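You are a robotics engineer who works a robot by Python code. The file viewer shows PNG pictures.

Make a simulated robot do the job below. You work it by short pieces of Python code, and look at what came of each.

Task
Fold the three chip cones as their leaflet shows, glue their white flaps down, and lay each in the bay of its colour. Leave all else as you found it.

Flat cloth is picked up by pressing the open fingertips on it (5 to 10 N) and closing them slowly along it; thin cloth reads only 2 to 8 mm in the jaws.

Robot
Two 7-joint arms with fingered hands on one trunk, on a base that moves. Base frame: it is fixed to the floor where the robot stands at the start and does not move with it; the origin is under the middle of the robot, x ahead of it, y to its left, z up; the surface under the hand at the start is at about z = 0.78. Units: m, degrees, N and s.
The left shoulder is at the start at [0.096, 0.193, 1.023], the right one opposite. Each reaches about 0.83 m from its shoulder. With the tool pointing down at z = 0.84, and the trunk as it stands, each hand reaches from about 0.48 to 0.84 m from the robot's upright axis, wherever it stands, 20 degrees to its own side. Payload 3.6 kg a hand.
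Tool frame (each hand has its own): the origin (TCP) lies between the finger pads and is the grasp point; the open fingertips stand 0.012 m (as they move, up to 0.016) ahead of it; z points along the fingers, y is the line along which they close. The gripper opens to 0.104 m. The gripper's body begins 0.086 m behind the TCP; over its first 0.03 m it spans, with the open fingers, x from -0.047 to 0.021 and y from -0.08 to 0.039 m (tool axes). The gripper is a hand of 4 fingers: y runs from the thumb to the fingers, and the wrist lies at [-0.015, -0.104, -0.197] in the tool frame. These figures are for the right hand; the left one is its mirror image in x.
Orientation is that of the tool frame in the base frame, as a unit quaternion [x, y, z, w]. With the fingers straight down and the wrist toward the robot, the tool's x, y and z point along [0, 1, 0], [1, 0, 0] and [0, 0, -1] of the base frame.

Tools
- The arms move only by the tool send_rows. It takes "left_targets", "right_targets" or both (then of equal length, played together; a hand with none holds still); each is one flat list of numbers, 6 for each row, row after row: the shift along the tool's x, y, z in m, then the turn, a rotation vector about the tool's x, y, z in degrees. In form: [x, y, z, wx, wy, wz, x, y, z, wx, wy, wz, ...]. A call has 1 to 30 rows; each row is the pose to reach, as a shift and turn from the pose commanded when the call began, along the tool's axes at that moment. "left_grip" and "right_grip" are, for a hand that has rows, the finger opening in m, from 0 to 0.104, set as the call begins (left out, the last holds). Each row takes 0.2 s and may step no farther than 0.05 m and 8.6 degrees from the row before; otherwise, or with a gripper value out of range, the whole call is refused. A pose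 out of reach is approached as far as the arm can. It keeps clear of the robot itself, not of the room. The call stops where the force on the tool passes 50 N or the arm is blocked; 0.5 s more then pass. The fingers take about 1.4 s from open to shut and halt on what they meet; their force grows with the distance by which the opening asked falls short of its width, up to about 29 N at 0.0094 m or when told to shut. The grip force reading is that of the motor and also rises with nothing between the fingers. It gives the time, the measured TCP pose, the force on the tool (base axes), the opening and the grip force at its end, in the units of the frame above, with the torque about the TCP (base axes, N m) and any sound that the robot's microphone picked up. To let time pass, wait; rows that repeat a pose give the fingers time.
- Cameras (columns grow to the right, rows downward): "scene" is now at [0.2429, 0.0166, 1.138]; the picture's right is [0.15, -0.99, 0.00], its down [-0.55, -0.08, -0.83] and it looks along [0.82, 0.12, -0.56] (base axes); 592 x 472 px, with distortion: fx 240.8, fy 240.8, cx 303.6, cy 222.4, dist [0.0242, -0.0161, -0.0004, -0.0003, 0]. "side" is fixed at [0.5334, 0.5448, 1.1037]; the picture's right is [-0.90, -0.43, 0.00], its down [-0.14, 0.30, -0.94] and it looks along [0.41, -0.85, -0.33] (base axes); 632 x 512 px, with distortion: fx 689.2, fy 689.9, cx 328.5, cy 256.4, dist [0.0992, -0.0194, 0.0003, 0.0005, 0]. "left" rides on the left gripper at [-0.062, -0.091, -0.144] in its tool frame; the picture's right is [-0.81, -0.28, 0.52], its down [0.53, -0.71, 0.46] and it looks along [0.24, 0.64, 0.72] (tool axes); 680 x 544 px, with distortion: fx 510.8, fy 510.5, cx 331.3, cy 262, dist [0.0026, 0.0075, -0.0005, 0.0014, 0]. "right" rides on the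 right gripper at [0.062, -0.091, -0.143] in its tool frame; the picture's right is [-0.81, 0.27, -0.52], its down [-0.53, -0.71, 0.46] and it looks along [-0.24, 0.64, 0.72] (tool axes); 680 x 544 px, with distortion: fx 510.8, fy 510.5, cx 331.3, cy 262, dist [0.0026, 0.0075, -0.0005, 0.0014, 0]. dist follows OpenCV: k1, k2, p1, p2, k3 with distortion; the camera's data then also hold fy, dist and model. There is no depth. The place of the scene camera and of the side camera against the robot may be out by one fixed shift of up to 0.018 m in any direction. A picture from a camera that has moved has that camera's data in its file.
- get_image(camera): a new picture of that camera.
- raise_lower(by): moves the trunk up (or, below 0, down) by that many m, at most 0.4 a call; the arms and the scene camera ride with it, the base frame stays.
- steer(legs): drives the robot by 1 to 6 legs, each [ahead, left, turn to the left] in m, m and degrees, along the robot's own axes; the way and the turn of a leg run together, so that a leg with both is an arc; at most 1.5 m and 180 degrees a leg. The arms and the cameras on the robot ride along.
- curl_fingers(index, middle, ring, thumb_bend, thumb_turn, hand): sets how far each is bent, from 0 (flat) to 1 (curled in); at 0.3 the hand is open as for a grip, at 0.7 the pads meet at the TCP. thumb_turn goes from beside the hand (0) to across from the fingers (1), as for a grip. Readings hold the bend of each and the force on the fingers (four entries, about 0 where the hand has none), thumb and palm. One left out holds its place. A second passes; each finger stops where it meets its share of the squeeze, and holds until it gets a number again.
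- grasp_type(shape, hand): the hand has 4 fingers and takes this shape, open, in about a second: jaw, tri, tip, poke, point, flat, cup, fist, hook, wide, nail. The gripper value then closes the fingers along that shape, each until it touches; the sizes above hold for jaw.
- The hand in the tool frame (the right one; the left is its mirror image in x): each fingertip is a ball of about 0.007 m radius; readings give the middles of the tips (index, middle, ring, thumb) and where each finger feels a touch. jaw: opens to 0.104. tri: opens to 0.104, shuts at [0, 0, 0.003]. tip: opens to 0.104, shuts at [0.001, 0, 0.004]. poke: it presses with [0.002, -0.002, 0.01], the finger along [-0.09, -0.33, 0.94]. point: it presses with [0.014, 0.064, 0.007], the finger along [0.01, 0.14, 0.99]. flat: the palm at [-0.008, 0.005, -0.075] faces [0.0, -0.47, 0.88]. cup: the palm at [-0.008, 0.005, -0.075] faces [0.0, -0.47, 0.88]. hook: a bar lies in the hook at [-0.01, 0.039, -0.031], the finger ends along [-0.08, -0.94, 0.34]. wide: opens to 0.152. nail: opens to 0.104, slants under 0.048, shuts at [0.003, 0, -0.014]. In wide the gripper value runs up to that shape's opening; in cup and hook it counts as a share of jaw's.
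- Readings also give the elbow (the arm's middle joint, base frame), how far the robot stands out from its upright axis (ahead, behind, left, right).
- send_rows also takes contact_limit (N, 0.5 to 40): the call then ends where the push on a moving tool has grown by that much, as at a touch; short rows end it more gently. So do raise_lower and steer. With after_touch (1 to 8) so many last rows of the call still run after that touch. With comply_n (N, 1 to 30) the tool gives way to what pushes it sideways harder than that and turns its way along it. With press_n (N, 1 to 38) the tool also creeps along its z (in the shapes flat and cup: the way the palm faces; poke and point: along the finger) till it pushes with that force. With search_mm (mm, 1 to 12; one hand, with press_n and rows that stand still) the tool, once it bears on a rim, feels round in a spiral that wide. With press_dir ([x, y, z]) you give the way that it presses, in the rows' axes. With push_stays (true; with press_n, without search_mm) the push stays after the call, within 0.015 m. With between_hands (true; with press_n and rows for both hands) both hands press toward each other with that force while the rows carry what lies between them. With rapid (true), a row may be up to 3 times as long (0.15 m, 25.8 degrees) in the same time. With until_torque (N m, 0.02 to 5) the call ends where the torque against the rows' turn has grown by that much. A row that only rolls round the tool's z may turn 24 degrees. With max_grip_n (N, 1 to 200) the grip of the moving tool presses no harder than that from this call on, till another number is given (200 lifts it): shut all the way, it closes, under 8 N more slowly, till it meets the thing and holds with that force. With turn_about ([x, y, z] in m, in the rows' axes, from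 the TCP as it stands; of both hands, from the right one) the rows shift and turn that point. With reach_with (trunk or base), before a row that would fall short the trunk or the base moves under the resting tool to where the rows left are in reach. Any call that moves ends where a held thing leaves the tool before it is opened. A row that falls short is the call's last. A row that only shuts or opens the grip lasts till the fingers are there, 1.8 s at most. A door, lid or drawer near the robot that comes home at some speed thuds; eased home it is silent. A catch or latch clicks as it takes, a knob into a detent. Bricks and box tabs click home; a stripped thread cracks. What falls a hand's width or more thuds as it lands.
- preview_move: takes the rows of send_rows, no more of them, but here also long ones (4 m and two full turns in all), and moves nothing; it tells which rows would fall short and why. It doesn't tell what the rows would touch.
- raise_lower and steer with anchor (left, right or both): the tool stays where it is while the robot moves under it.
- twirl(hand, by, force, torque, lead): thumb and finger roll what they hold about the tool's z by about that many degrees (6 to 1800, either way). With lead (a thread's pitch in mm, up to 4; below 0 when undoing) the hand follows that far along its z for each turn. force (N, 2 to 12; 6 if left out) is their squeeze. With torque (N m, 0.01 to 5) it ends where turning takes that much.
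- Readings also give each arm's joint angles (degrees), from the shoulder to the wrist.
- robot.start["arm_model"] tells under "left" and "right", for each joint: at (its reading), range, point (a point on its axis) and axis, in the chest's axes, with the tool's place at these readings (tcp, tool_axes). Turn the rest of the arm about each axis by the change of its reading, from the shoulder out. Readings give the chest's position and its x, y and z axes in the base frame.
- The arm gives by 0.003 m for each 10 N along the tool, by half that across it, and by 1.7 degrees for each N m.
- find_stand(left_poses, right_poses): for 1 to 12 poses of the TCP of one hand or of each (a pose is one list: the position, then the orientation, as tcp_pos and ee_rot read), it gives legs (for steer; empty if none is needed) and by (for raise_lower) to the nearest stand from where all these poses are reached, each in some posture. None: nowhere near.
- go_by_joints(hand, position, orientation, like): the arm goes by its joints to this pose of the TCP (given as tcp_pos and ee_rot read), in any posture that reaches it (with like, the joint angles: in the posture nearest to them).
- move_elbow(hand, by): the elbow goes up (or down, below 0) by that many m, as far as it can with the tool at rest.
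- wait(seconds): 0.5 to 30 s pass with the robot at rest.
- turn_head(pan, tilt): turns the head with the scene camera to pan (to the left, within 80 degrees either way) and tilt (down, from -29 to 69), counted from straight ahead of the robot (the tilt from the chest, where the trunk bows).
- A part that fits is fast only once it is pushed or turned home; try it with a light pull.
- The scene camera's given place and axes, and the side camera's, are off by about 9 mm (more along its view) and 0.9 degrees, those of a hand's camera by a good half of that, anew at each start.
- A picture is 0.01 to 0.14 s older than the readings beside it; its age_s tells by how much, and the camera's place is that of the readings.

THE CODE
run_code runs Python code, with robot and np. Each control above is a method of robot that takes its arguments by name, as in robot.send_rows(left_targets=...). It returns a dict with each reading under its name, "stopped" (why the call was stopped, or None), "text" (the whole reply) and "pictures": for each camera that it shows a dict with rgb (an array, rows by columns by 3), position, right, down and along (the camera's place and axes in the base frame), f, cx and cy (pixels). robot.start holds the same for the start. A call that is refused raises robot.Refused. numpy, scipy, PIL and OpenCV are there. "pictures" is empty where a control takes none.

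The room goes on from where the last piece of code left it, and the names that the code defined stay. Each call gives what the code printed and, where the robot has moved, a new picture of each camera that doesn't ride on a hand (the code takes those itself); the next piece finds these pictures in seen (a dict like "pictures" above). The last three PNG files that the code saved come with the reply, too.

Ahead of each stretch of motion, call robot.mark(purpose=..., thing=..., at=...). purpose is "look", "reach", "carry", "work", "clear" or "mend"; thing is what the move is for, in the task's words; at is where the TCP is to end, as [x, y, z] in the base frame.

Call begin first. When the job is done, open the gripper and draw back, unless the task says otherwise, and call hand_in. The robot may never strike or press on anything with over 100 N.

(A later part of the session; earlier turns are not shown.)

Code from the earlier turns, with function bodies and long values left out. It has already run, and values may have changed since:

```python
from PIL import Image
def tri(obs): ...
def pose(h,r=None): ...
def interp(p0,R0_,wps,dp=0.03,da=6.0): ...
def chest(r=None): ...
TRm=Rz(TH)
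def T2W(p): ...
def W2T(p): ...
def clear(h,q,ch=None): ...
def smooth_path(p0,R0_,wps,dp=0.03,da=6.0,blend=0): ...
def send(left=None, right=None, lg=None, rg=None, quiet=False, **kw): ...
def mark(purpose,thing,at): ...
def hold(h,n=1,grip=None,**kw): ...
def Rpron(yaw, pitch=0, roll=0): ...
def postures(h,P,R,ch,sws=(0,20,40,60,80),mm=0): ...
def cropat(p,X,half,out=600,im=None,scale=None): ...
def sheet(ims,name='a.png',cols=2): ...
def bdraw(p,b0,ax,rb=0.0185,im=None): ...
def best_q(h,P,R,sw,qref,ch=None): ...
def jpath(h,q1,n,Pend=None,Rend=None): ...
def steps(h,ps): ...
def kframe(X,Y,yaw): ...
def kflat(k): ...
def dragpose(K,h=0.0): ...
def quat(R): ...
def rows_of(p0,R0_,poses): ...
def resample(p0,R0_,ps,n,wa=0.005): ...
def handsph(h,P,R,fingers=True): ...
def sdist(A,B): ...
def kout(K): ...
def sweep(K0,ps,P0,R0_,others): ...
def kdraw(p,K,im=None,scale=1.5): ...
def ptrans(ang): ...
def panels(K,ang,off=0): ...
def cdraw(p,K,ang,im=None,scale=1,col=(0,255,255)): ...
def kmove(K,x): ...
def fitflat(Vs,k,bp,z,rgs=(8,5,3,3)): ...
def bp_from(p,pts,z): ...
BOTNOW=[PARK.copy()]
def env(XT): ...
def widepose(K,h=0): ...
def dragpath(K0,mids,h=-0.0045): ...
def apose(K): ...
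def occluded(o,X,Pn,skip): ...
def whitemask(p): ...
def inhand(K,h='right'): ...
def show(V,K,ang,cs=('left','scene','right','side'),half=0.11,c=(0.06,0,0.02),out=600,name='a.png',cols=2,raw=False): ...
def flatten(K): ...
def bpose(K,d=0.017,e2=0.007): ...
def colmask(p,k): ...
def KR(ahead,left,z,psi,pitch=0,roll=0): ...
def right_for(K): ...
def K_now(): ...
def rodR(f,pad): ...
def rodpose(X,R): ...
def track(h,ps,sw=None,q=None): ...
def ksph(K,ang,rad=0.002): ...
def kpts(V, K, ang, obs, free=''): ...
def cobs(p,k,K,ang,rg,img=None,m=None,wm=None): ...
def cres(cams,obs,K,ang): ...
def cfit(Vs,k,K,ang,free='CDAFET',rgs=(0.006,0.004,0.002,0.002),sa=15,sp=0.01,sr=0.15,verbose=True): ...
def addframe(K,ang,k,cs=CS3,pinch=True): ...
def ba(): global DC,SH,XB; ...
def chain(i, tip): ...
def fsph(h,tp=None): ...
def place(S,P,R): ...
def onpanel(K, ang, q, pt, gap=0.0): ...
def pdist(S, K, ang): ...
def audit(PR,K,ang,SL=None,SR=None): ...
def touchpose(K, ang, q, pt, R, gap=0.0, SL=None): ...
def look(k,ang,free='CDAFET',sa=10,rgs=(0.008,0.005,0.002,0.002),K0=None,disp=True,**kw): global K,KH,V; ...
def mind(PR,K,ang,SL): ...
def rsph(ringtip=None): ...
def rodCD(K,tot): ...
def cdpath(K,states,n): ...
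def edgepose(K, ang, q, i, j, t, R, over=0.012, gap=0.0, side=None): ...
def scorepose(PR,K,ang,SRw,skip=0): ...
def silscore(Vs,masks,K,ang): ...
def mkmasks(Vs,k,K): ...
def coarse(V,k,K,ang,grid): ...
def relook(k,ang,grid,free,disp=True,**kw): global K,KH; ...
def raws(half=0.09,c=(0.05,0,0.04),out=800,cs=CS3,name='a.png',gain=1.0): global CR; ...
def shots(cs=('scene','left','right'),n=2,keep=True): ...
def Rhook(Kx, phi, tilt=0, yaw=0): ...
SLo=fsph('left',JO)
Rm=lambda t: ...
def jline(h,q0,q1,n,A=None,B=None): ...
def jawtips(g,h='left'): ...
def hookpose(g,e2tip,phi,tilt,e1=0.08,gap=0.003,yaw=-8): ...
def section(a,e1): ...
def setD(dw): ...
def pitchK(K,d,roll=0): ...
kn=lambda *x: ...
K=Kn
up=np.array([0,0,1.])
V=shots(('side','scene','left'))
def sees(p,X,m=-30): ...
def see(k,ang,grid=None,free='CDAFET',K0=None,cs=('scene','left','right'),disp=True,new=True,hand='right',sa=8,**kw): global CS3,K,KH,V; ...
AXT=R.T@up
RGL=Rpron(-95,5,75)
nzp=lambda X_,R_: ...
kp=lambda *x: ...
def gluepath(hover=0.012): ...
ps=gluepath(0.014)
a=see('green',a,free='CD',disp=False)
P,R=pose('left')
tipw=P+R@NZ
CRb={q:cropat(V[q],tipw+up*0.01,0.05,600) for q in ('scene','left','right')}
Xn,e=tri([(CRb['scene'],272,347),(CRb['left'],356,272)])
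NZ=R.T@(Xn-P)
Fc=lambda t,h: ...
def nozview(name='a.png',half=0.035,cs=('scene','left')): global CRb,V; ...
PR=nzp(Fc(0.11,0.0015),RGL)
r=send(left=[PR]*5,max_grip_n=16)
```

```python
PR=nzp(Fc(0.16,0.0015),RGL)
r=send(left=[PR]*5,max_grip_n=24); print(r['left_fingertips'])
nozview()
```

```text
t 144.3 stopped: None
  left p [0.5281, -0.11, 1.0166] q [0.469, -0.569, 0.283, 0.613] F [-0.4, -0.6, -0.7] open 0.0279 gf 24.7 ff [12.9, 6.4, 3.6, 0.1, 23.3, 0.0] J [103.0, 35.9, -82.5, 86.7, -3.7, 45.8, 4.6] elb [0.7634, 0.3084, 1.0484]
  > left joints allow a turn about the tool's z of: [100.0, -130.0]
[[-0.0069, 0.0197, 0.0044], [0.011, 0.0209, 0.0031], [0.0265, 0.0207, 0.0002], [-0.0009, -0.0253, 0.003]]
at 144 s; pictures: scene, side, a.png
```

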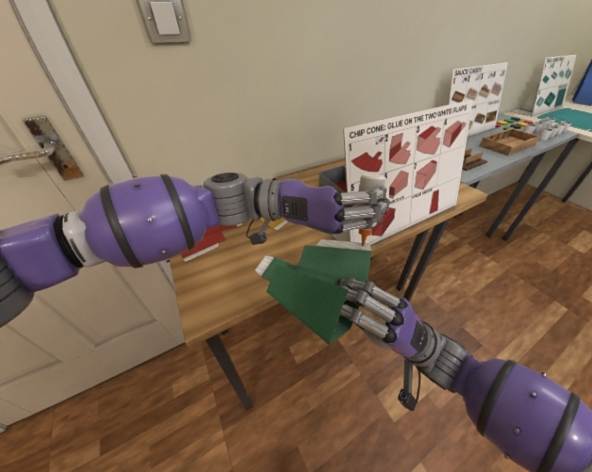

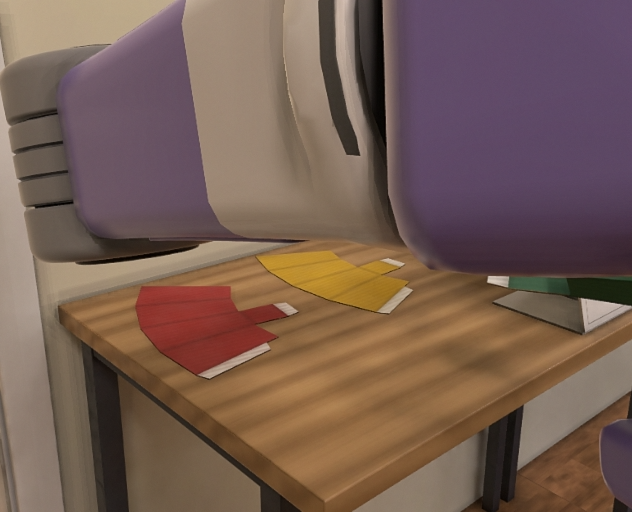

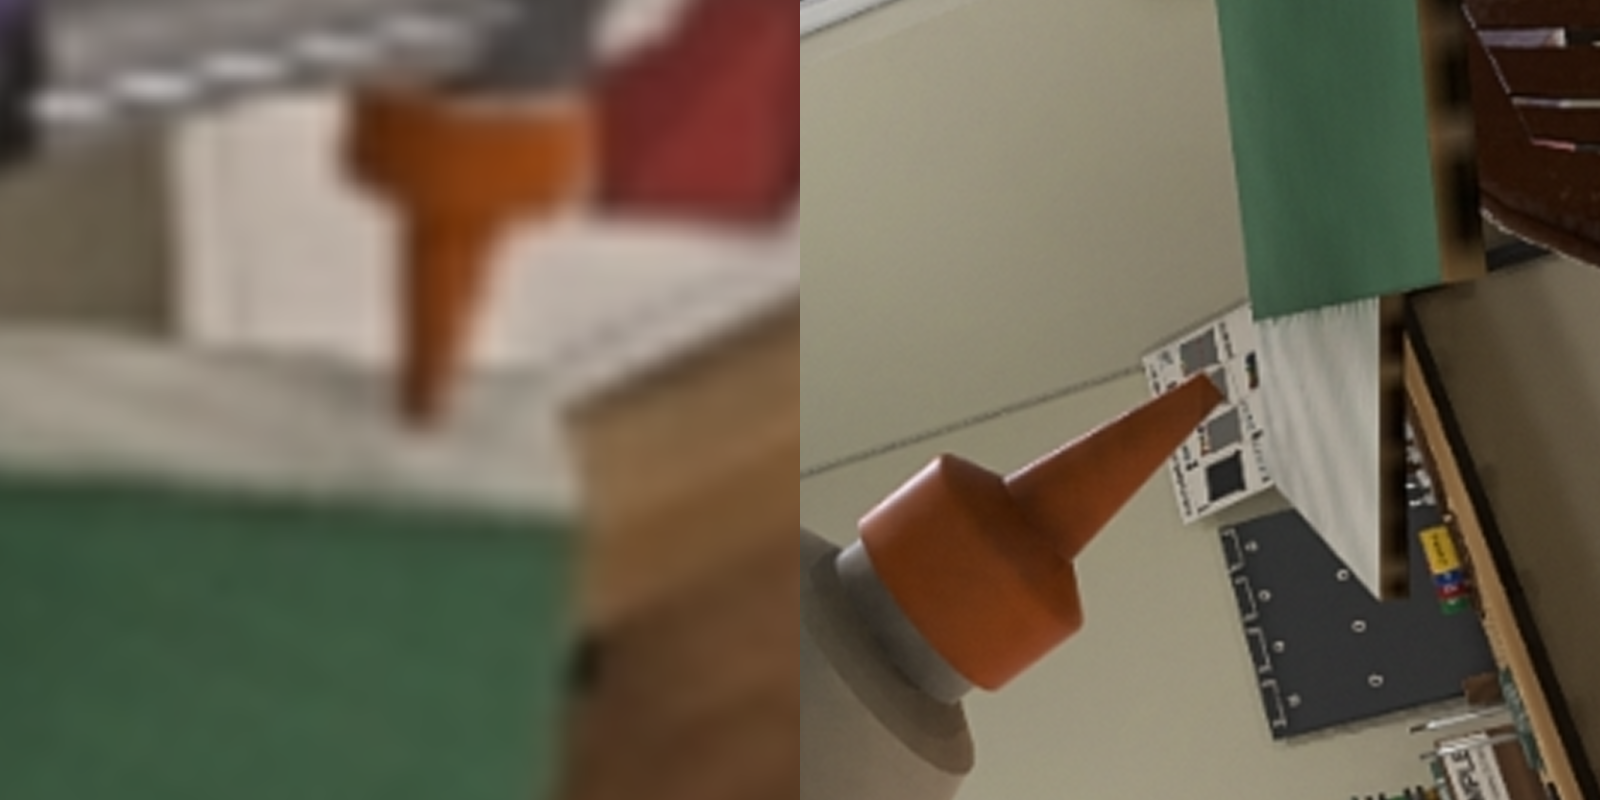

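```python
PR=nzp(Fc(0.16,-0.0035),RGL); PR2=nzp(Fc(0.28,-0.0035),RGL)
r=send(left=[PR]*2+interp(*PR,[PR2],0.004,3),max_grip_n=20); print(r['left_fingertips'],r['right_wrist_force'])
nozview()
```

```text
t 145.6 stopped: None
  left p [0.5383, -0.1075, 1.0084] q [0.469, -0.567, 0.277, 0.618] F [-0.4, 0.5, 0.2] open 0.0279 gf 20.2 ff [11.2, 5.7, 3.7, 0.0, 21.0, 0.0] J [101.9, 36.1, -82.1, 84.6, -3.4, 48.8, 4.0] elb [0.7651, 0.3071, 1.0444]
  > left joints allow a turn about the tool's z of: [100.0, -130.0]
[[-0.0069, 0.0197, 0.0044], [0.0098, 0.021, 0.0032], [0.0265, 0.0207, 0.0002], [-0.0009, -0.0253, 0.003]] [0.3, 0.8, 0.3]
at 146 s; pictures: scene, side, a.png
```

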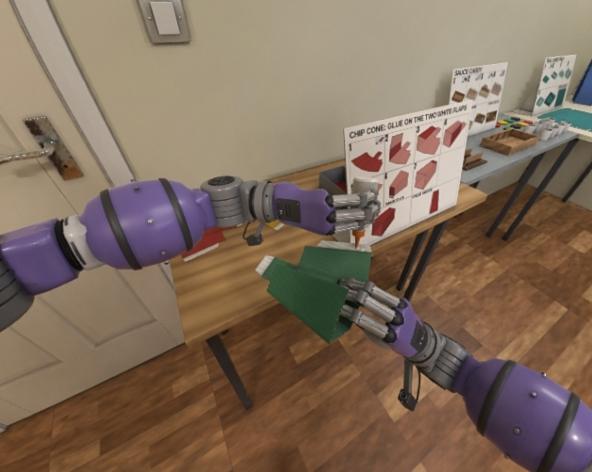

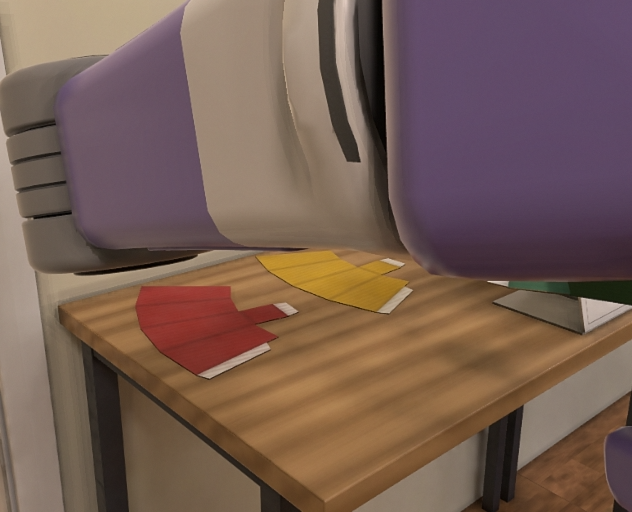

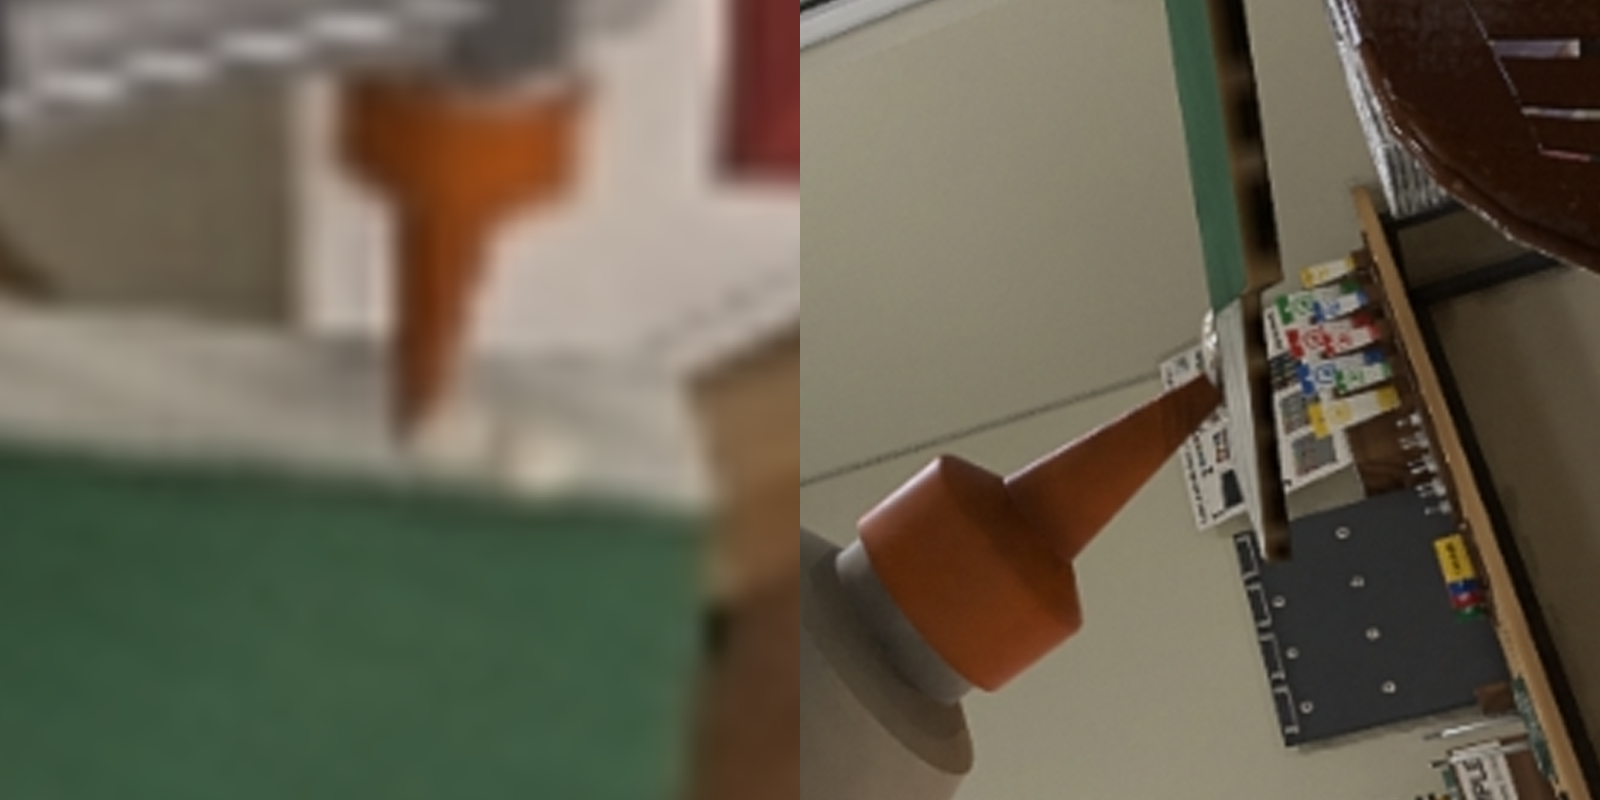

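```python
oF=K[1]@np.array([-0.31,-0.95,0])*0.003
w=[nzp(Fc(0.33,-0.0035)+oF,RGL),nzp(Fc(0.92,-0.004)+oF,RGL)]
mark('work','long white flap',w[-1][0])
r=send(left=interp(*pose('left'),w,0.004,3)); print(r['right_wrist_force'])
nozview('b.png',half=0.06)
w=[nzp(Fc(1.0,0.008)+oF,RGL),nzp(kp(0.15,-0.035,0.012),RGL),nzp(kp(0.168,-0.013,0.004),RGL)]
mark('work','small white flap',w[-1][0])
r=send(left=smooth_path(*pose('left'),w,0.02,5,1))
nozview(half=0.035)
Image.fromarray(cropat(V['scene'],kp(0.09,-0.05,0),0.1,1000)['rgb']).save('c.png')
```

```text
t 148.9 stopped: None
  left p [0.5876, -0.0829, 1.0047] q [0.467, -0.571, 0.28, 0.614] F [-0.4, 0.3, -0.9] open 0.0279 gf 20.0 ff [11.1, 5.8, 3.6, 0.1, 21.1, 0.0] J [101.4, 41.7, -81.1, 82.7, -4.0, 56.3, 4.3] elb [0.7749, 0.3353, 1.0481]
  > left joints allow a turn about the tool's z of: [160.0, -110.0]
[0.1, -0.1, -1.0]
t 150.8 stopped: None
  left p [0.648, -0.0017, 0.9983] q [0.467, -0.57, 0.281, 0.615] F [0.7, 0.2, -0.7] open 0.0278 gf 20.1 ff [11.4, 4.8, 3.6, 0.1, 20.6, 0.1] J [99.2, 56.1, -81.3, 88.1, -1.8, 65.2, 1.6] elb [0.7926, 0.4123, 1.057]
  > left joints allow a turn about the tool's z of: [160.0, -170.0]
at 151 s; pictures: scene, side, b.png, a.png, c.png
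```

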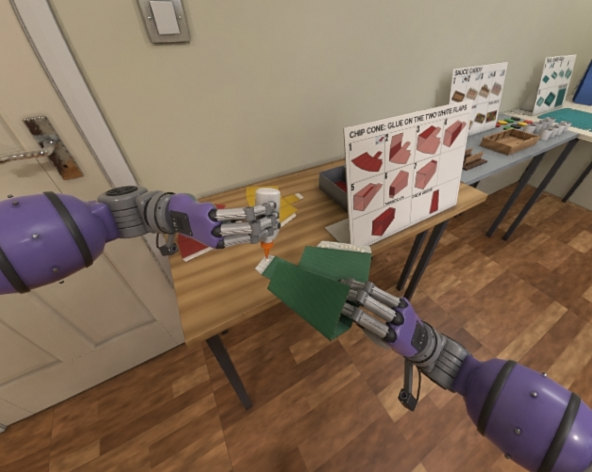

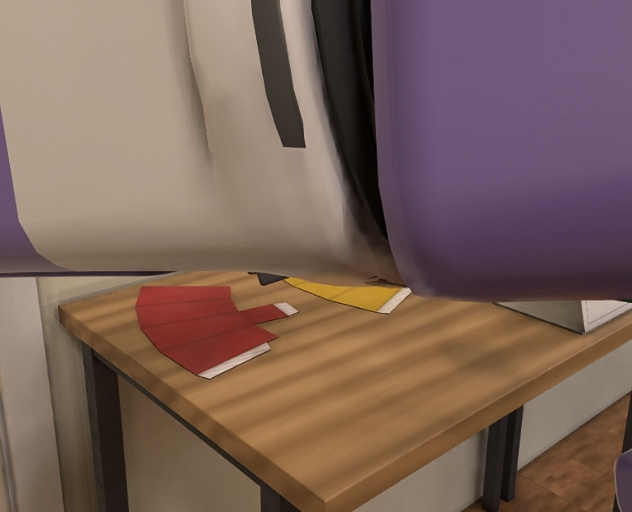

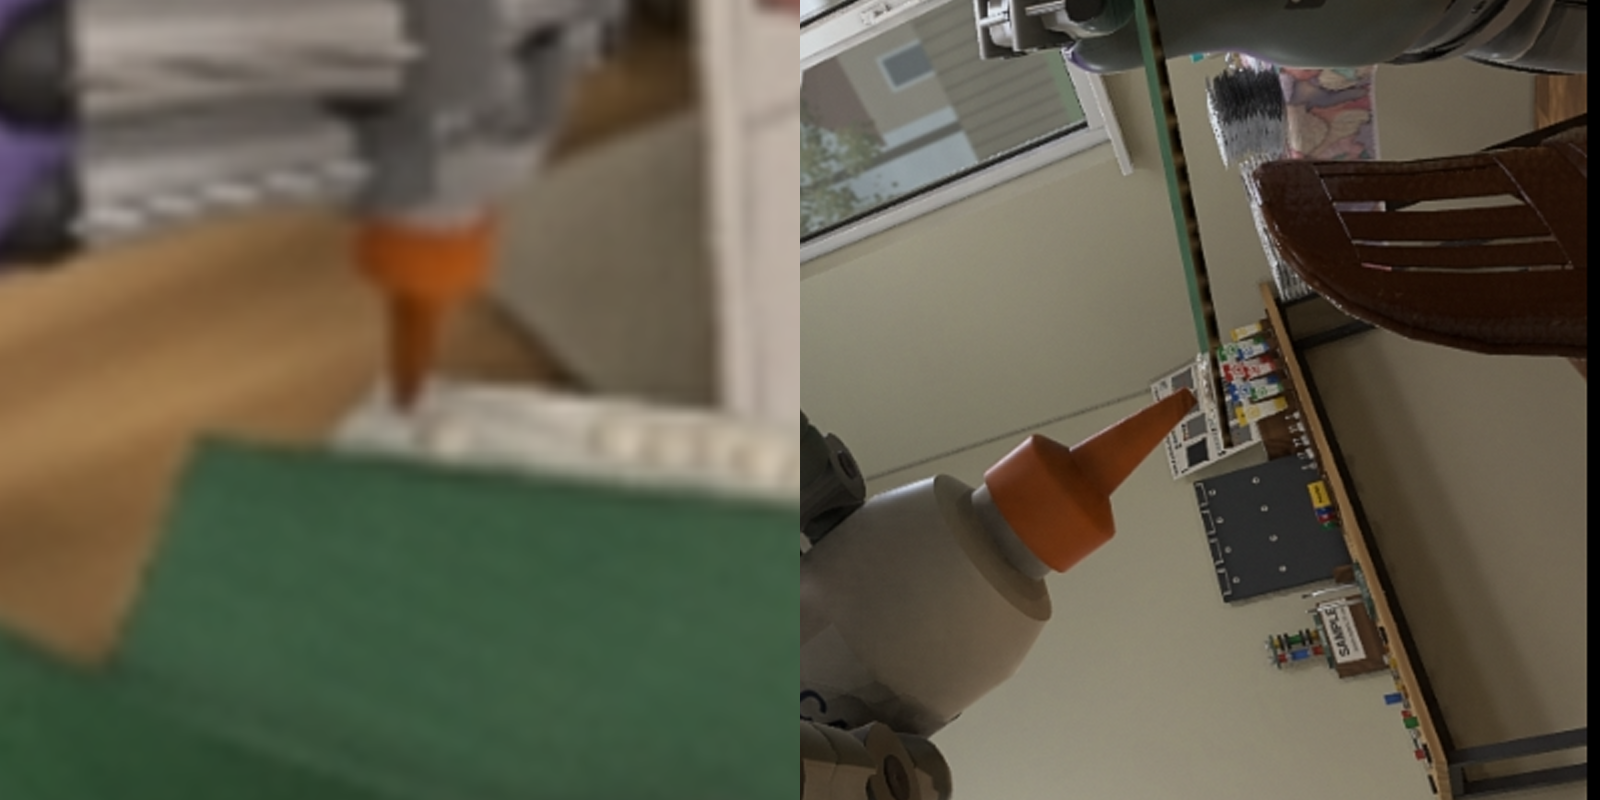

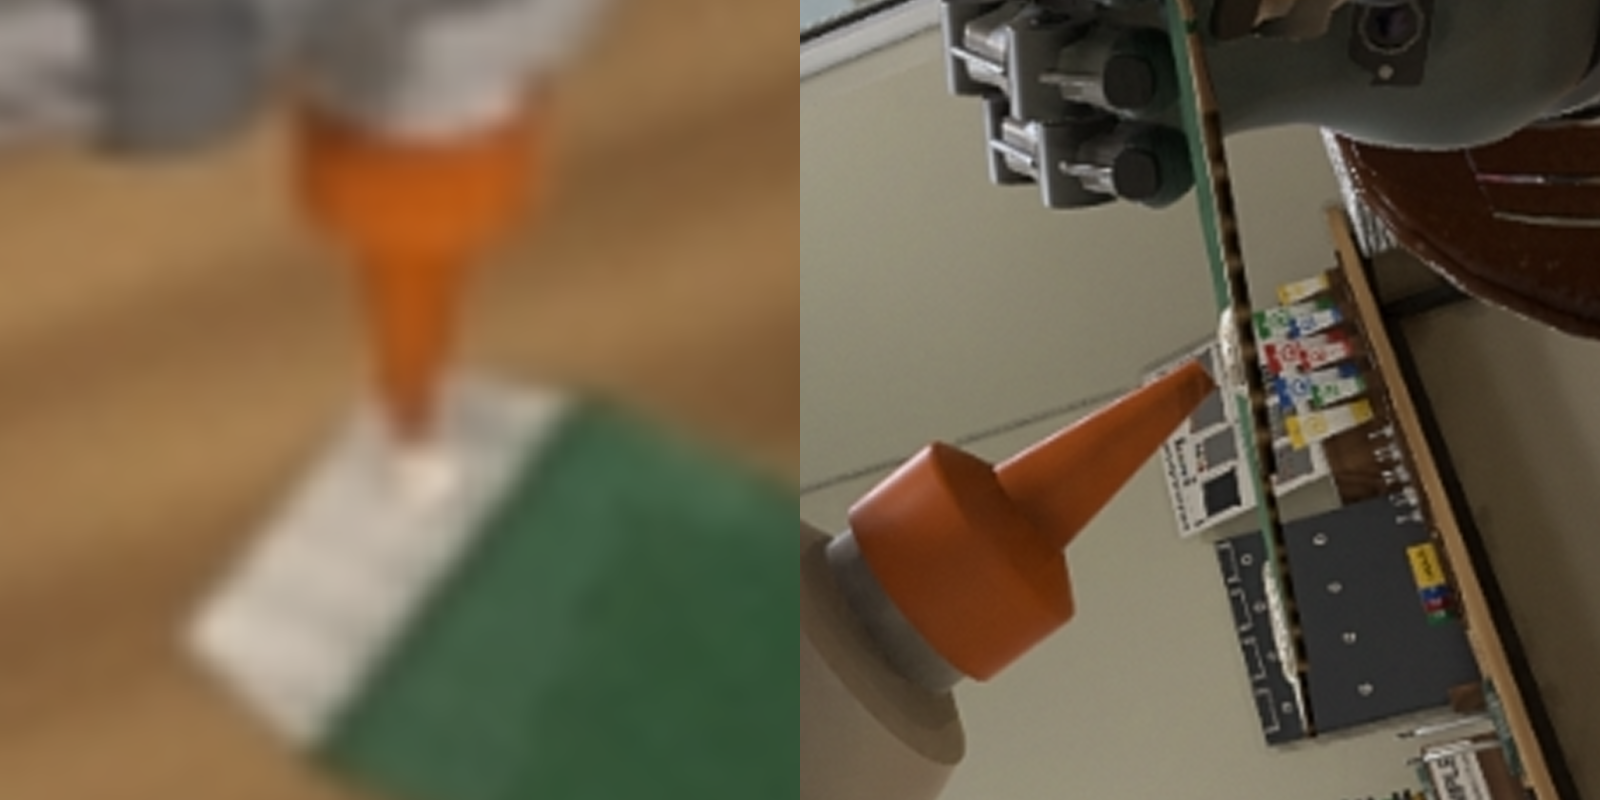

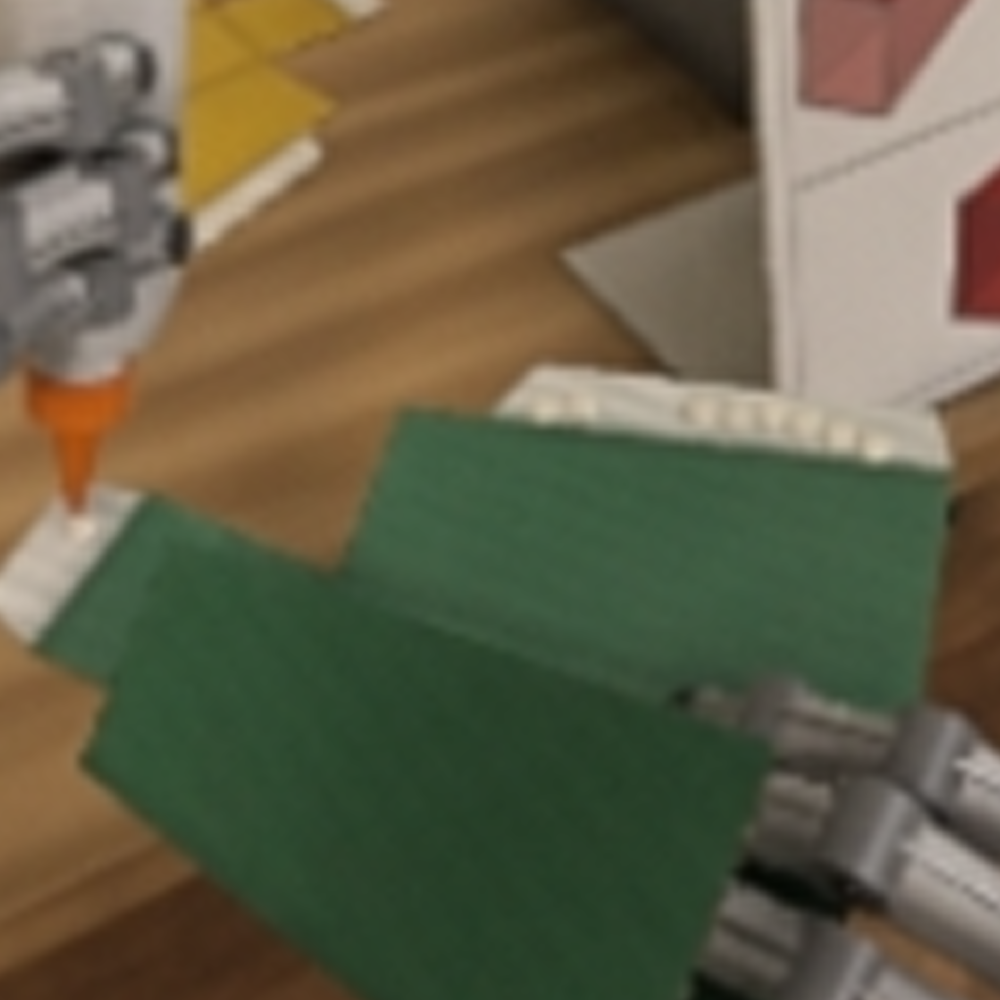

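```python
w=[nzp(kp(0.1685,-0.009,0.0012),RGL),nzp(kp(0.1685,0.012,0.0012),RGL)]
mark('work','small white flap',w[-1][0])
r=send(left=interp(*pose('left'),w,0.004,3)); 
Image.fromarray(cropat(shots(('scene',))['scene'],kp(0.167,0,0),0.04,600)['rgb']).save('b.png')
w=[nzp(kp(0.166,0.006,0.014),RGL),nzp(kp(0.135,-0.05,0.014),RGL),nzp(Fc(0.86,0.004)+oF,RGL)]
w2=[nzp(Fc(0.82,-0.0055)+oF,RGL),nzp(Fc(0.58,-0.006)+oF,RGL),nzp(Fc(0.6,0.012)+oF,RGL)]
mark('mend','long white flap',w2[1][0])
r=send(left=smooth_path(*pose('left'),w,0.022,5,1)+interp(*w[-1],w2[:2],0.004,3)+interp(*w2[1],w2[2:],0.01,3))
V=shots(('scene','left','right'))
Image.fromarray(cropat(V['scene'],kp(0.09,-0.05,0),0.1,1000)['rgb']).save('c.png')
```

```text
t 152.6 stopped: None
  left p [0.6429, 0.0233, 0.987] q [0.472, -0.568, 0.28, 0.613] F [0.8, 0.0, -0.5] open 0.0278 gf 19.7 ff [11.4, 4.8, 3.4, 0.1, 20.0, 0.0] J [96.5, 60.2, -81.0, 93.3, -1.4, 63.7, -0.2] elb [0.7911, 0.4375, 1.0562]
  > left joints allow a turn about the tool's z of: [160.0, -170.0]
t 156.6 stopped: None
  left p [0.5605, -0.094, 1.0249] q [0.467, -0.57, 0.279, 0.615] F [0.1, 0.1, -1.0] open 0.0278 gf 20.0 ff [11.4, 4.8, 3.4, 0.1, 20.0, 0.1] J [103.6, 39.8, -81.3, 85.8, -4.0, 51.3, 6.4] elb [0.7701, 0.3234, 1.055]
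  > left joints allow a turn about the tool's z of: [160.0, -110.0]
at 157 s; pictures: scene, side, b.png, c.png
```

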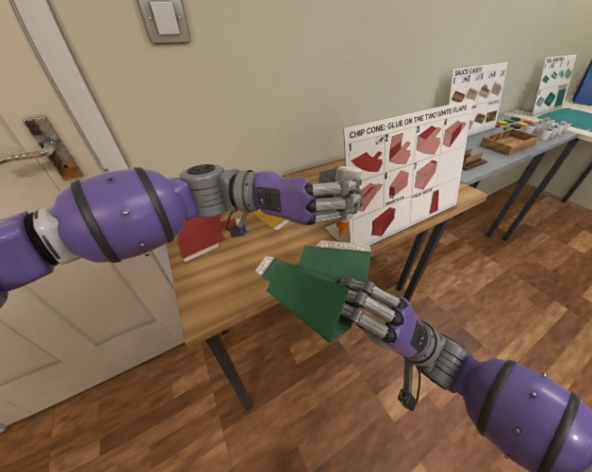

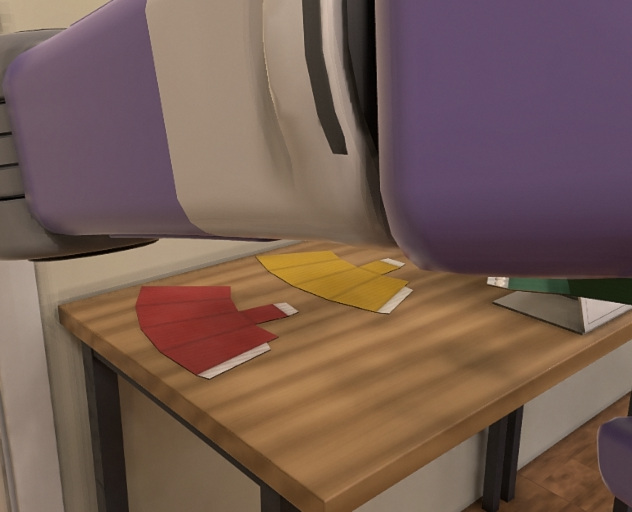

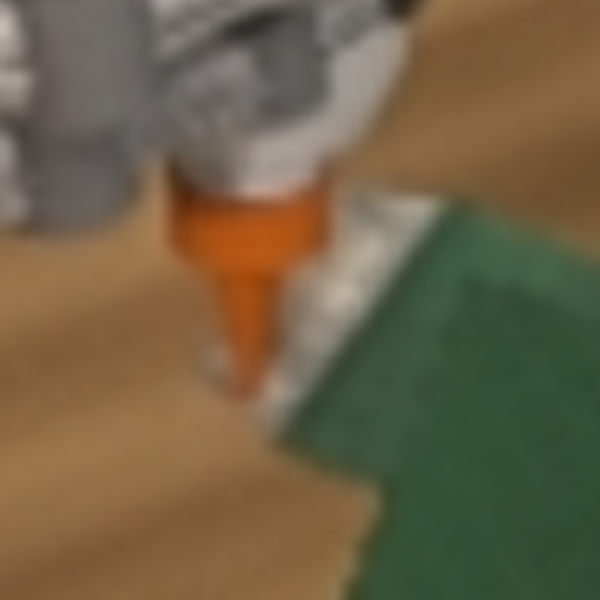

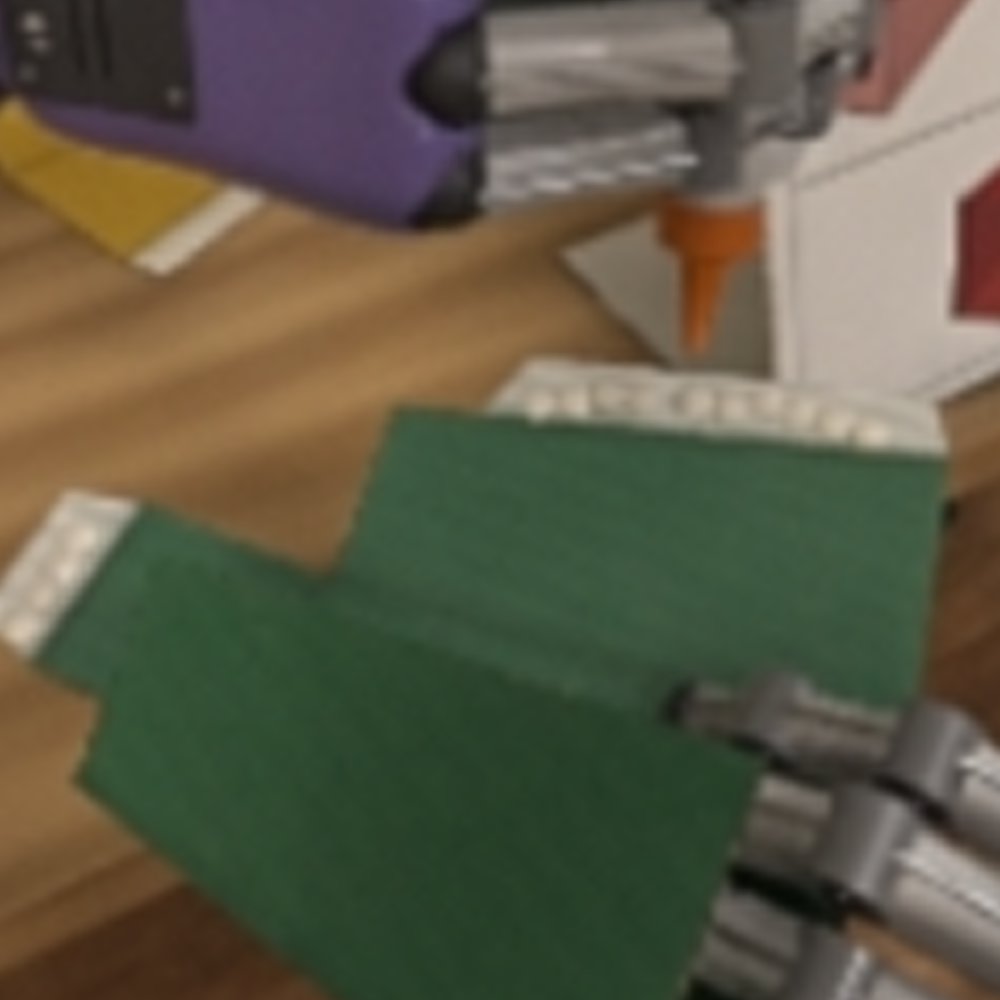

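```python
a=see('green',a,free='CDAE',disp=False)
print('NZ',NZ)
def Rabove(Kx,al,tilt=0,yaw=0): return Rhook(Kx,270+al,tilt,yaw)
ITIP=np.array([-0.006,0.059,0.003])
def apoint(thA,u,gap,e1=0.034):
    # middle of the index tip outside wall A at the angle thA, u from the B/A crease
    h=0.0332-0.105*e1; t=np.radians(thA); return np.array([e1,-h-u*np.cos(t)-(0.0085+gap)*np.sin(t),u*np.sin(t)-(0.0085+gap)*np.cos(t)])
def asweep(Kx):
    out=[]
    for thA,u,al,e1 in ((0,0.070,45,0.036),(15,0.069,42,0.036),(30,0.068,35,0.036),(45,0.068,26,0.035),(60,0.068,15,0.035),(72,0.068,4,0.034),(82,0.068,-7,0.034),(90,0.068,-14,0.034)):
        R=Rabove(Kx,al); out.append((Kx[0]+Kx[1]@apoint(thA,u,0,e1)-R@ITIP,R,thA))
    return out
for psi,ah,lf,z,roll in ((45,0.42,-0.05,0.93,-25),(55,0.42,-0.06,0.925,-25),(65,0.42,-0.06,0.925,-25),(55,0.42,-0.06,0.90,-25),(55,0.42,-0.06,0.925,-35)):
    Kc=KR(ah,lf,z,psi,0,roll); sw_=asweep(Kc); PRr=right_for(Kc)
    print(psi,z,roll,'R',track('right',interp(*pose('right'),[PRr],0.02,5))[-1][0].round())
    for i in (0,-1): print('    ',postures('left',*sw_[i][:2],chest(),sws=(40,60,80),mm=3))
Kc=KR(0.42,-0.06,0.925,55,0,-25); Sr=place(fsph('right')[0],*right_for(Kc))
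for P_,R_,th in asweep(Kc):
    S=place(SLo[0],P_,R_); tg=SLo[1]; d=pdist(S,Kc,[49,99,th,0,0,0]); print(th,((P_-Kc[0])@Kc[1]).round(3),'idx',{k:round(float(d[k][tg==0].min()),4) for k in 'AF'},'mid',round(float(d['F'][tg==1].min()),4),'thumb',{k:round(float(d[k][tg==3].min()),4) for k in 'CD'},'palm',round(float(min(v[tg==4].min() for v in d.values())),3),'right',round(sdist(S,Sr),3))
```

```text
fit [51, 78] inl 1.0 ang {'C': 50.7, 'D': 97.0, 'A': -2.3, 'F': 0.0, 'E': -1.1, 'T': 0.0} sd [0.9 0.3 0.2 1.1 1.8 1.5 0.6]
in hand (array([ 0.0359,  0.0063, -0.0065]), array([ 1.9,  9.3, 10.2]))
NZ [-0.07   -0.0008 -0.0118]
45 0.93 -25 R [ 49.  43. -53.  99.  12.  57. -11.]
     [(60, [108, 11, -58, 95, 69, -105, 29], 10), (60, [108, 11, -58, 95, -111, 105, -151], 10), (80, [121, 17, -76, 95, 82, -90, 32], 25), (80, [121, 17, -76, 95, -98, 90, -148], 24)]
     []
55 0.925 -25 R [ 55.  43. -57.  92.   9.  67.  -1.]
     [(60, [107, 11, -59, 96, 66, -106, 39], 9), (60, [107, 11, -59, 96, -114, 106, -141], 9), (80, [121, 17, -76, 96, 79, -92, 43], 23), (80, [121, 17, -76, 96, -101, 92, -137], 23)]
     []
65 0.925 -25 R [ 61.  41. -61.  86.   6.  75.   8.]
     [(60, [107, 12, -58, 99, 64, -109, 49], 6), (60, [107, 12, -58, 99, -116, 109, -131], 6), (80, [121, 18, -76, 99, 78, -94, 54], 21), (80, [121, 18, -76, 99, -102, 94, -126], 21)]
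     []
55 0.9 -25 R [ 55.  41. -58.  87.   8.  70.  -2.]
     [(60, [104, 12, -60, 97, 64, -104, 38], 11), (60, [104, 12, -60, 97, -116, 104, -142], 11), (80, [118, 17, -77, 97, 77, -90, 44], 25), (80, [118, 17, -77, 97, -103, 90, -136], 25)]
     []
55 0.925 -35 R [ 58.  44. -58.  92.   3.  67.  -3.]
     [(60, [105, 17, -57, 109, 62, -102, 43], 13), (60, [105, 17, -57, 109, -118, 102, -137], 13), (80, [120, 23, -75, 109, 73, -87, 49], 28), (80, [120, 23, -75, 109, -107, 87, -131], 28)]
     []
0 [ 0.042 -0.06   0.035] idx {'A': 0.0035, 'F': -0.0064} mid -0.0001 thumb {'C': 0.0757, 'D': 0.0269} palm 0.071 right 0.05
15 [ 0.042 -0.056  0.051] idx {'A': 0.0027, 'F': -0.0051} mid 0.0009 thumb {'C': 0.0805, 'D': 0.0251} palm 0.07 right 0.061
30 [ 0.042 -0.046  0.063] idx {'A': 0.0022, 'F': -0.0042} mid 0.0011 thumb {'C': 0.0731, 'D': 0.0171} palm 0.069 right 0.062
45 [ 0.041 -0.032  0.071] idx {'A': 0.0022, 'F': -0.0034} mid 0.0014 thumb {'C': 0.0595, 'D': 0.0113} palm 0.069 right 0.058
60 [ 0.041 -0.015  0.073] idx {'A': 0.0024, 'F': -0.0028} mid 0.0016 thumb {'C': 0.04, 'D': 0.013} palm 0.07 right 0.053
72 [ 0.04  -0.     0.069] idx {'A': 0.0025, 'F': -0.0026} mid 0.0018 thumb {'C': 0.0194, 'D': 0.0081} palm 0.066 right 0.049
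82 [0.04  0.011 0.062] idx {'A': 0.0028, 'F': -0.0027} mid 0.0019 thumb {'C': -0.0008, 'D': -0.0021} palm 0.056 right 0.046
90 [0.04  0.02  0.057] idx {'A': 0.003, 'F': -0.0025} mid 0.002 thumb {'C': 0.0008, 'D': 0.0015} palm 0.054 right 0.043
at 157 s; pictures: none, as the robot has not moved
```

```python
def asweep(Kx):
    out=[]
    for thA,u,al,e1,gp in ((0,0.069,45,0.036,0.006),(15,0.069,42,0.036,0.005),(30,0.068,35,0.036,0.004),(45,0.068,27,0.035,0.003),(60,0.068,17,0.035,0.003),(72,0.068,7,0.034,0.0025),(83,0.068,-2,0.034,0.002),(92,0.068,-9,0.034,0.002),(93,0.067,-14,0.034,0.002)):
        R=Rabove(Kx,al); out.append((Kx[0]+Kx[1]@apoint(thA,u,gp,e1)-R@ITIP,R,thA))
    return out
for psi,ah,lf,z,roll in ((55,0.42,-0.06,0.925,-10),(55,0.45,-0.10,0.925,-15),(55,0.45,-0.10,0.89,-15),(45,0.45,-0.10,0.90,-15),(65,0.45,-0.10,0.90,-15),(55,0.45,-0.10,0.90,-25),(55,0.43,-0.13,0.90,-20)):
    Kc=KR(ah,lf,z,psi,0,roll); sw_=asweep(Kc); PRr=right_for(Kc); qr=track('right',interp(*pose('right'),[PRr],0.02,5))[-1]
    print(psi,ah,lf,z,roll,'R',qr[0].round(),round(qr[1],4))
    for i in (0,-1):
        ps_=[p_ for p_ in postures('left',*sw_[i][:2],chest(),sws=(60,80),mm=3) if p_[1][5]<0 or abs(p_[1][6])<90]; print('    ',ps_,clear('left',np.array(ps_[-1][1]))['leaf'] if ps_ else '')
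Kc=KR(0.45,-0.10,0.90,55,0,-15); Sr=place(fsph('right')[0],*right_for(Kc))
for P_,R_,th in asweep(Kc):
    S=place(SLo[0],P_,R_); tg=SLo[1]; d=pdist(S,Kc,[49,99,th,0,0,0]); print(th,'idx',{k:round(float(d[k][tg==0].min()),4) for k in 'AF'},'thumb',{k:round(float(d[k][tg==3].min()),4) for k in 'CD'},((S[38,:3]-Kc[0])@Kc[1]).round(3))
```

```text
55 0.42 -0.06 0.925 -10 R [ 50.  41. -56.  94.  18.  65.   2.] 0.0
     [(60, [110, 2, -61, 75, 69, -112, 31], 3), (80, [121, 6, -78, 75, 85, -100, 33], 15)] 0.131
     [] 
55 0.45 -0.1 0.925 -15 R [ 55.  43. -56.  86.  16.  72.   7.] 0.0
     [(60, [112, -4, -61, 66, 65, -106, 27], 9), (80, [122, 0, -78, 66, 82, -95, 30], 20)] 0.122
     [] 
55 0.45 -0.1 0.89 -15 R [ 55.  39. -57.  78.  14.  77.   6.] 0.0
     [(60, [108, -3, -63, 67, 63, -103, 27], 12), (80, [118, 0, -80, 67, 80, -92, 31], 23)] 0.117
     [(60, [80, 34, -66, 140, 12, -74, 54], 4), (80, [102, 38, -87, 140, 11, -70, 74], 4)] 0.249
45 0.45 -0.1 0.9 -15 R [ 49.  41. -53.  87.  18.  69.  -3.] 0.0
     [(60, [110, -6, -63, 63, 64, -103, 17], 12), (80, [120, -3, -79, 63, 81, -92, 20], 20)] 0.132
     [(60, [79, 38, -59, 136, 26, -62, 42], 8), (80, [101, 44, -83, 136, 21, -54, 62], 8)] 0.232
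65 0.45 -0.1 0.9 -15 R [ 61.  39. -61.  74.  12.  83.  15.] 0.0
     [(60, [109, -1, -62, 71, 63, -106, 38], 9), (80, [119, 3, -79, 71, 80, -94, 41], 21)] 0.113
     [] 
55 0.45 -0.1 0.9 -25 R [ 58.  41. -58.  79.   9.  77.   3.] 0.0
     [(60, [107, 4, -62, 84, 61, -100, 34], 15), (80, [119, 8, -79, 84, 76, -88, 39], 27)] 0.137
     [] 
55 0.43 -0.13 0.9 -20 R [ 54.  46. -56.  83.  13.  79.   4.] 0.0
     [(60, [108, -3, -63, 76, 62, -103, 35], 12), (80, [119, 0, -79, 76, 78, -91, 39], 23)] 0.161
     [] 
0 idx {'A': 0.0067, 'F': -0.0048} thumb {'C': 0.071, 'D': 0.0259} [ 0.042 -0.015  0.07 ]
15 idx {'A': 0.0068, 'F': -0.0022} thumb {'C': 0.0783, 'D': 0.0245} [ 0.042 -0.012  0.085]
30 idx {'A': 0.0054, 'F': -0.0013} thumb {'C': 0.0724, 'D': 0.0159} [0.042 0.002 0.092]
45 idx {'A': 0.0046, 'F': -0.0002} thumb {'C': 0.0614, 'D': 0.0108} [0.041 0.02  0.095]
60 idx {'A': 0.0048, 'F': 0.0005} thumb {'C': 0.0441, 'D': 0.0132} [0.041 0.04  0.089]
72 idx {'A': 0.0045, 'F': 0.0003} thumb {'C': 0.0255, 'D': 0.0111} [0.04  0.057 0.077]
83 idx {'A': 0.0043, 'F': 0.0002} thumb {'C': 0.0094, 'D': 0.0065} [0.04  0.071 0.063]
92 idx {'A': 0.0045, 'F': 0.0005} thumb {'C': 0.0032, 'D': 0.0029} [0.04  0.08  0.051]
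93 idx {'A': 0.0039, 'F': -0.0001} thumb {'C': 0.0024, 'D': 0.0031} [0.04  0.079 0.04 ]
at 157 s; pictures: none, as the robot has not moved
```

```python
for psi,ah,lf,z,r0,r1 in ((35,0.45,-0.08,0.90,-20,0),(35,0.45,-0.08,0.90,-15,-15),(25,0.45,-0.08,0.90,-15,-15),(25,0.45,-0.06,0.90,-20,0),(35,0.45,-0.10,0.88,-20,0),(35,0.47,-0.08,0.90,-20,0),(25,0.47,-0.06,0.91,-20,-20)):
    print(psi,ah,lf,z)
    for i,roll in ((0,r0),(-1,r1)):
        Kc=KR(ah,lf,z,psi,0,roll); sw_=asweep(Kc); PRr=right_for(Kc); qr=track('right',interp(*pose('right'),[PRr],0.02,5))[-1]
        ps_=[p_ for p_ in postures('left',*sw_[i][:2],chest(),sws=(60,80),mm=3) if p_[1][5]<0]; tt=W2T(np.vstack(list(panels(Kc,a).values()))); e=env(tt)
        print('    ',roll,'R',qr[0].round(),ps_,clear('left',np.array(ps_[-1][1]))['leaf'] if ps_ else '','card leaf/table',e['leaf'].min().round(3),e['table'].min().round(3),'Rtable',clear('right',qr[0])['table'])
```

```text
35 0.45 -0.08 0.9
     -20 R [ 45.  39. -49.  92.  18.  60. -16.] [(60, [108, 0, -62, 73, 66, -100, 11], 15), (80, [119, 4, -79, 73, 82, -88, 14], 27)] 0.132 card leaf/table 0.098 0.113 Rtable 0.168
     0 R [ 40.  34. -48.  93.  29.  61. -12.] [(60, [90, 33, -55, 123, 56, -69, 23], 21), (80, [109, 40, -78, 123, 59, -54, 34], 21)] 0.197 card leaf/table 0.092 0.12 Rtable 0.167
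35 0.45 -0.08 0.9
     -15 R [ 44.  38. -49.  92.  21.  60. -15.] [(60, [110, -5, -63, 65, 66, -103, 8], 12), (80, [119, -1, -79, 65, 83, -92, 11], 22)] 0.134 card leaf/table 0.096 0.115 Rtable 0.167
     -15 R [ 44.  38. -49.  92.  21.  60. -15.] [(60, [76, 42, -52, 131, 46, -50, 22], 13), (80, [99, 50, -78, 131, 39, -38, 41], 13)] 0.223 card leaf/table 0.096 0.115 Rtable 0.167
25 0.45 -0.08 0.9
     -15 R [ 38.  35. -44.  96.  24.  56. -25.] [(60, [110, -7, -63, 63, 67, -102, -1], 13), (80, [120, -4, -79, 63, 84, -92, 1], 19)] 0.152 card leaf/table 0.077 0.115 Rtable 0.17
     -15 R [ 38.  35. -44.  96.  24.  56. -25.] [(60, [78, 42, -50, 123, 66, -46, 1], 21), (80, [100, 49, -77, 123, 65, -30, 13], 21)] 0.207 card leaf/table 0.077 0.115 Rtable 0.17
25 0.45 -0.06 0.9
     -20 R [ 39.  34. -45.  96.  20.  52. -27.] [(60, [108, 1, -62, 75, 69, -100, 1], 15), (80, [119, 5, -79, 75, 84, -88, 4], 27)] 0.146 card leaf/table 0.089 0.113 Rtable 0.16
     0 R [ 35.  27. -44.  95.  30.  57. -24.] [(60, [90, 36, -53, 118, 70, -65, 5], 26), (80, [109, 43, -77, 118, 76, -48, 11], 26)] 0.192 card leaf/table 0.088 0.12 Rtable 0.155
35 0.45 -0.1 0.88
     -20 R [ 45.  40. -50.  87.  18.  65. -15.] [(60, [107, -3, -64, 70, 64, -98, 10], 17), (80, [118, 0, -80, 70, 81, -86, 14], 23)] 0.141 card leaf/table 0.09 0.093 Rtable 0.174
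     0 R [ 40.  35. -49.  88.  29.  66. -10.] [(60, [89, 31, -59, 122, 52, -68, 24], 22), (80, [108, 37, -80, 122, 54, -53, 36], 22)] 0.194 card leaf/table 0.089 0.1 Rtable 0.173
35 0.47 -0.08 0.9
     -20 R [ 48.  38. -50.  88.  18.  61. -14.] [(60, [110, -2, -62, 67, 66, -99, 6], 16), (80, [120, 2, -79, 67, 82, -88, 10], 25)] 0.119 card leaf/table 0.078 0.113 Rtable 0.152
     0 R [ 43.  32. -48.  89.  29.  61. -10.] [(60, [91, 33, -56, 119, 58, -68, 19], 25), (80, [110, 39, -78, 119, 62, -52, 30], 25)] 0.181 card leaf/table 0.072 0.12 Rtable 0.151
25 0.47 -0.06 0.91
     -20 R [ 42.  34. -44.  95.  20.  51. -25.] [(60, [110, -1, -61, 68, 69, -100, -3], 15), (80, [121, 3, -78, 68, 85, -89, 0], 26)] 0.131 card leaf/table 0.076 0.123 Rtable 0.149
     -20 R [ 42.  34. -44.  95.  20.  51. -25.] [(60, [74, 45, -46, 120, 76, -40, -10], 24), (80, [97, 53, -74, 120, 78, -23, -3], 24)] 0.202 card leaf/table 0.076 0.123 Rtable 0.149
at 157 s; pictures: none, as the robot has not moved
```

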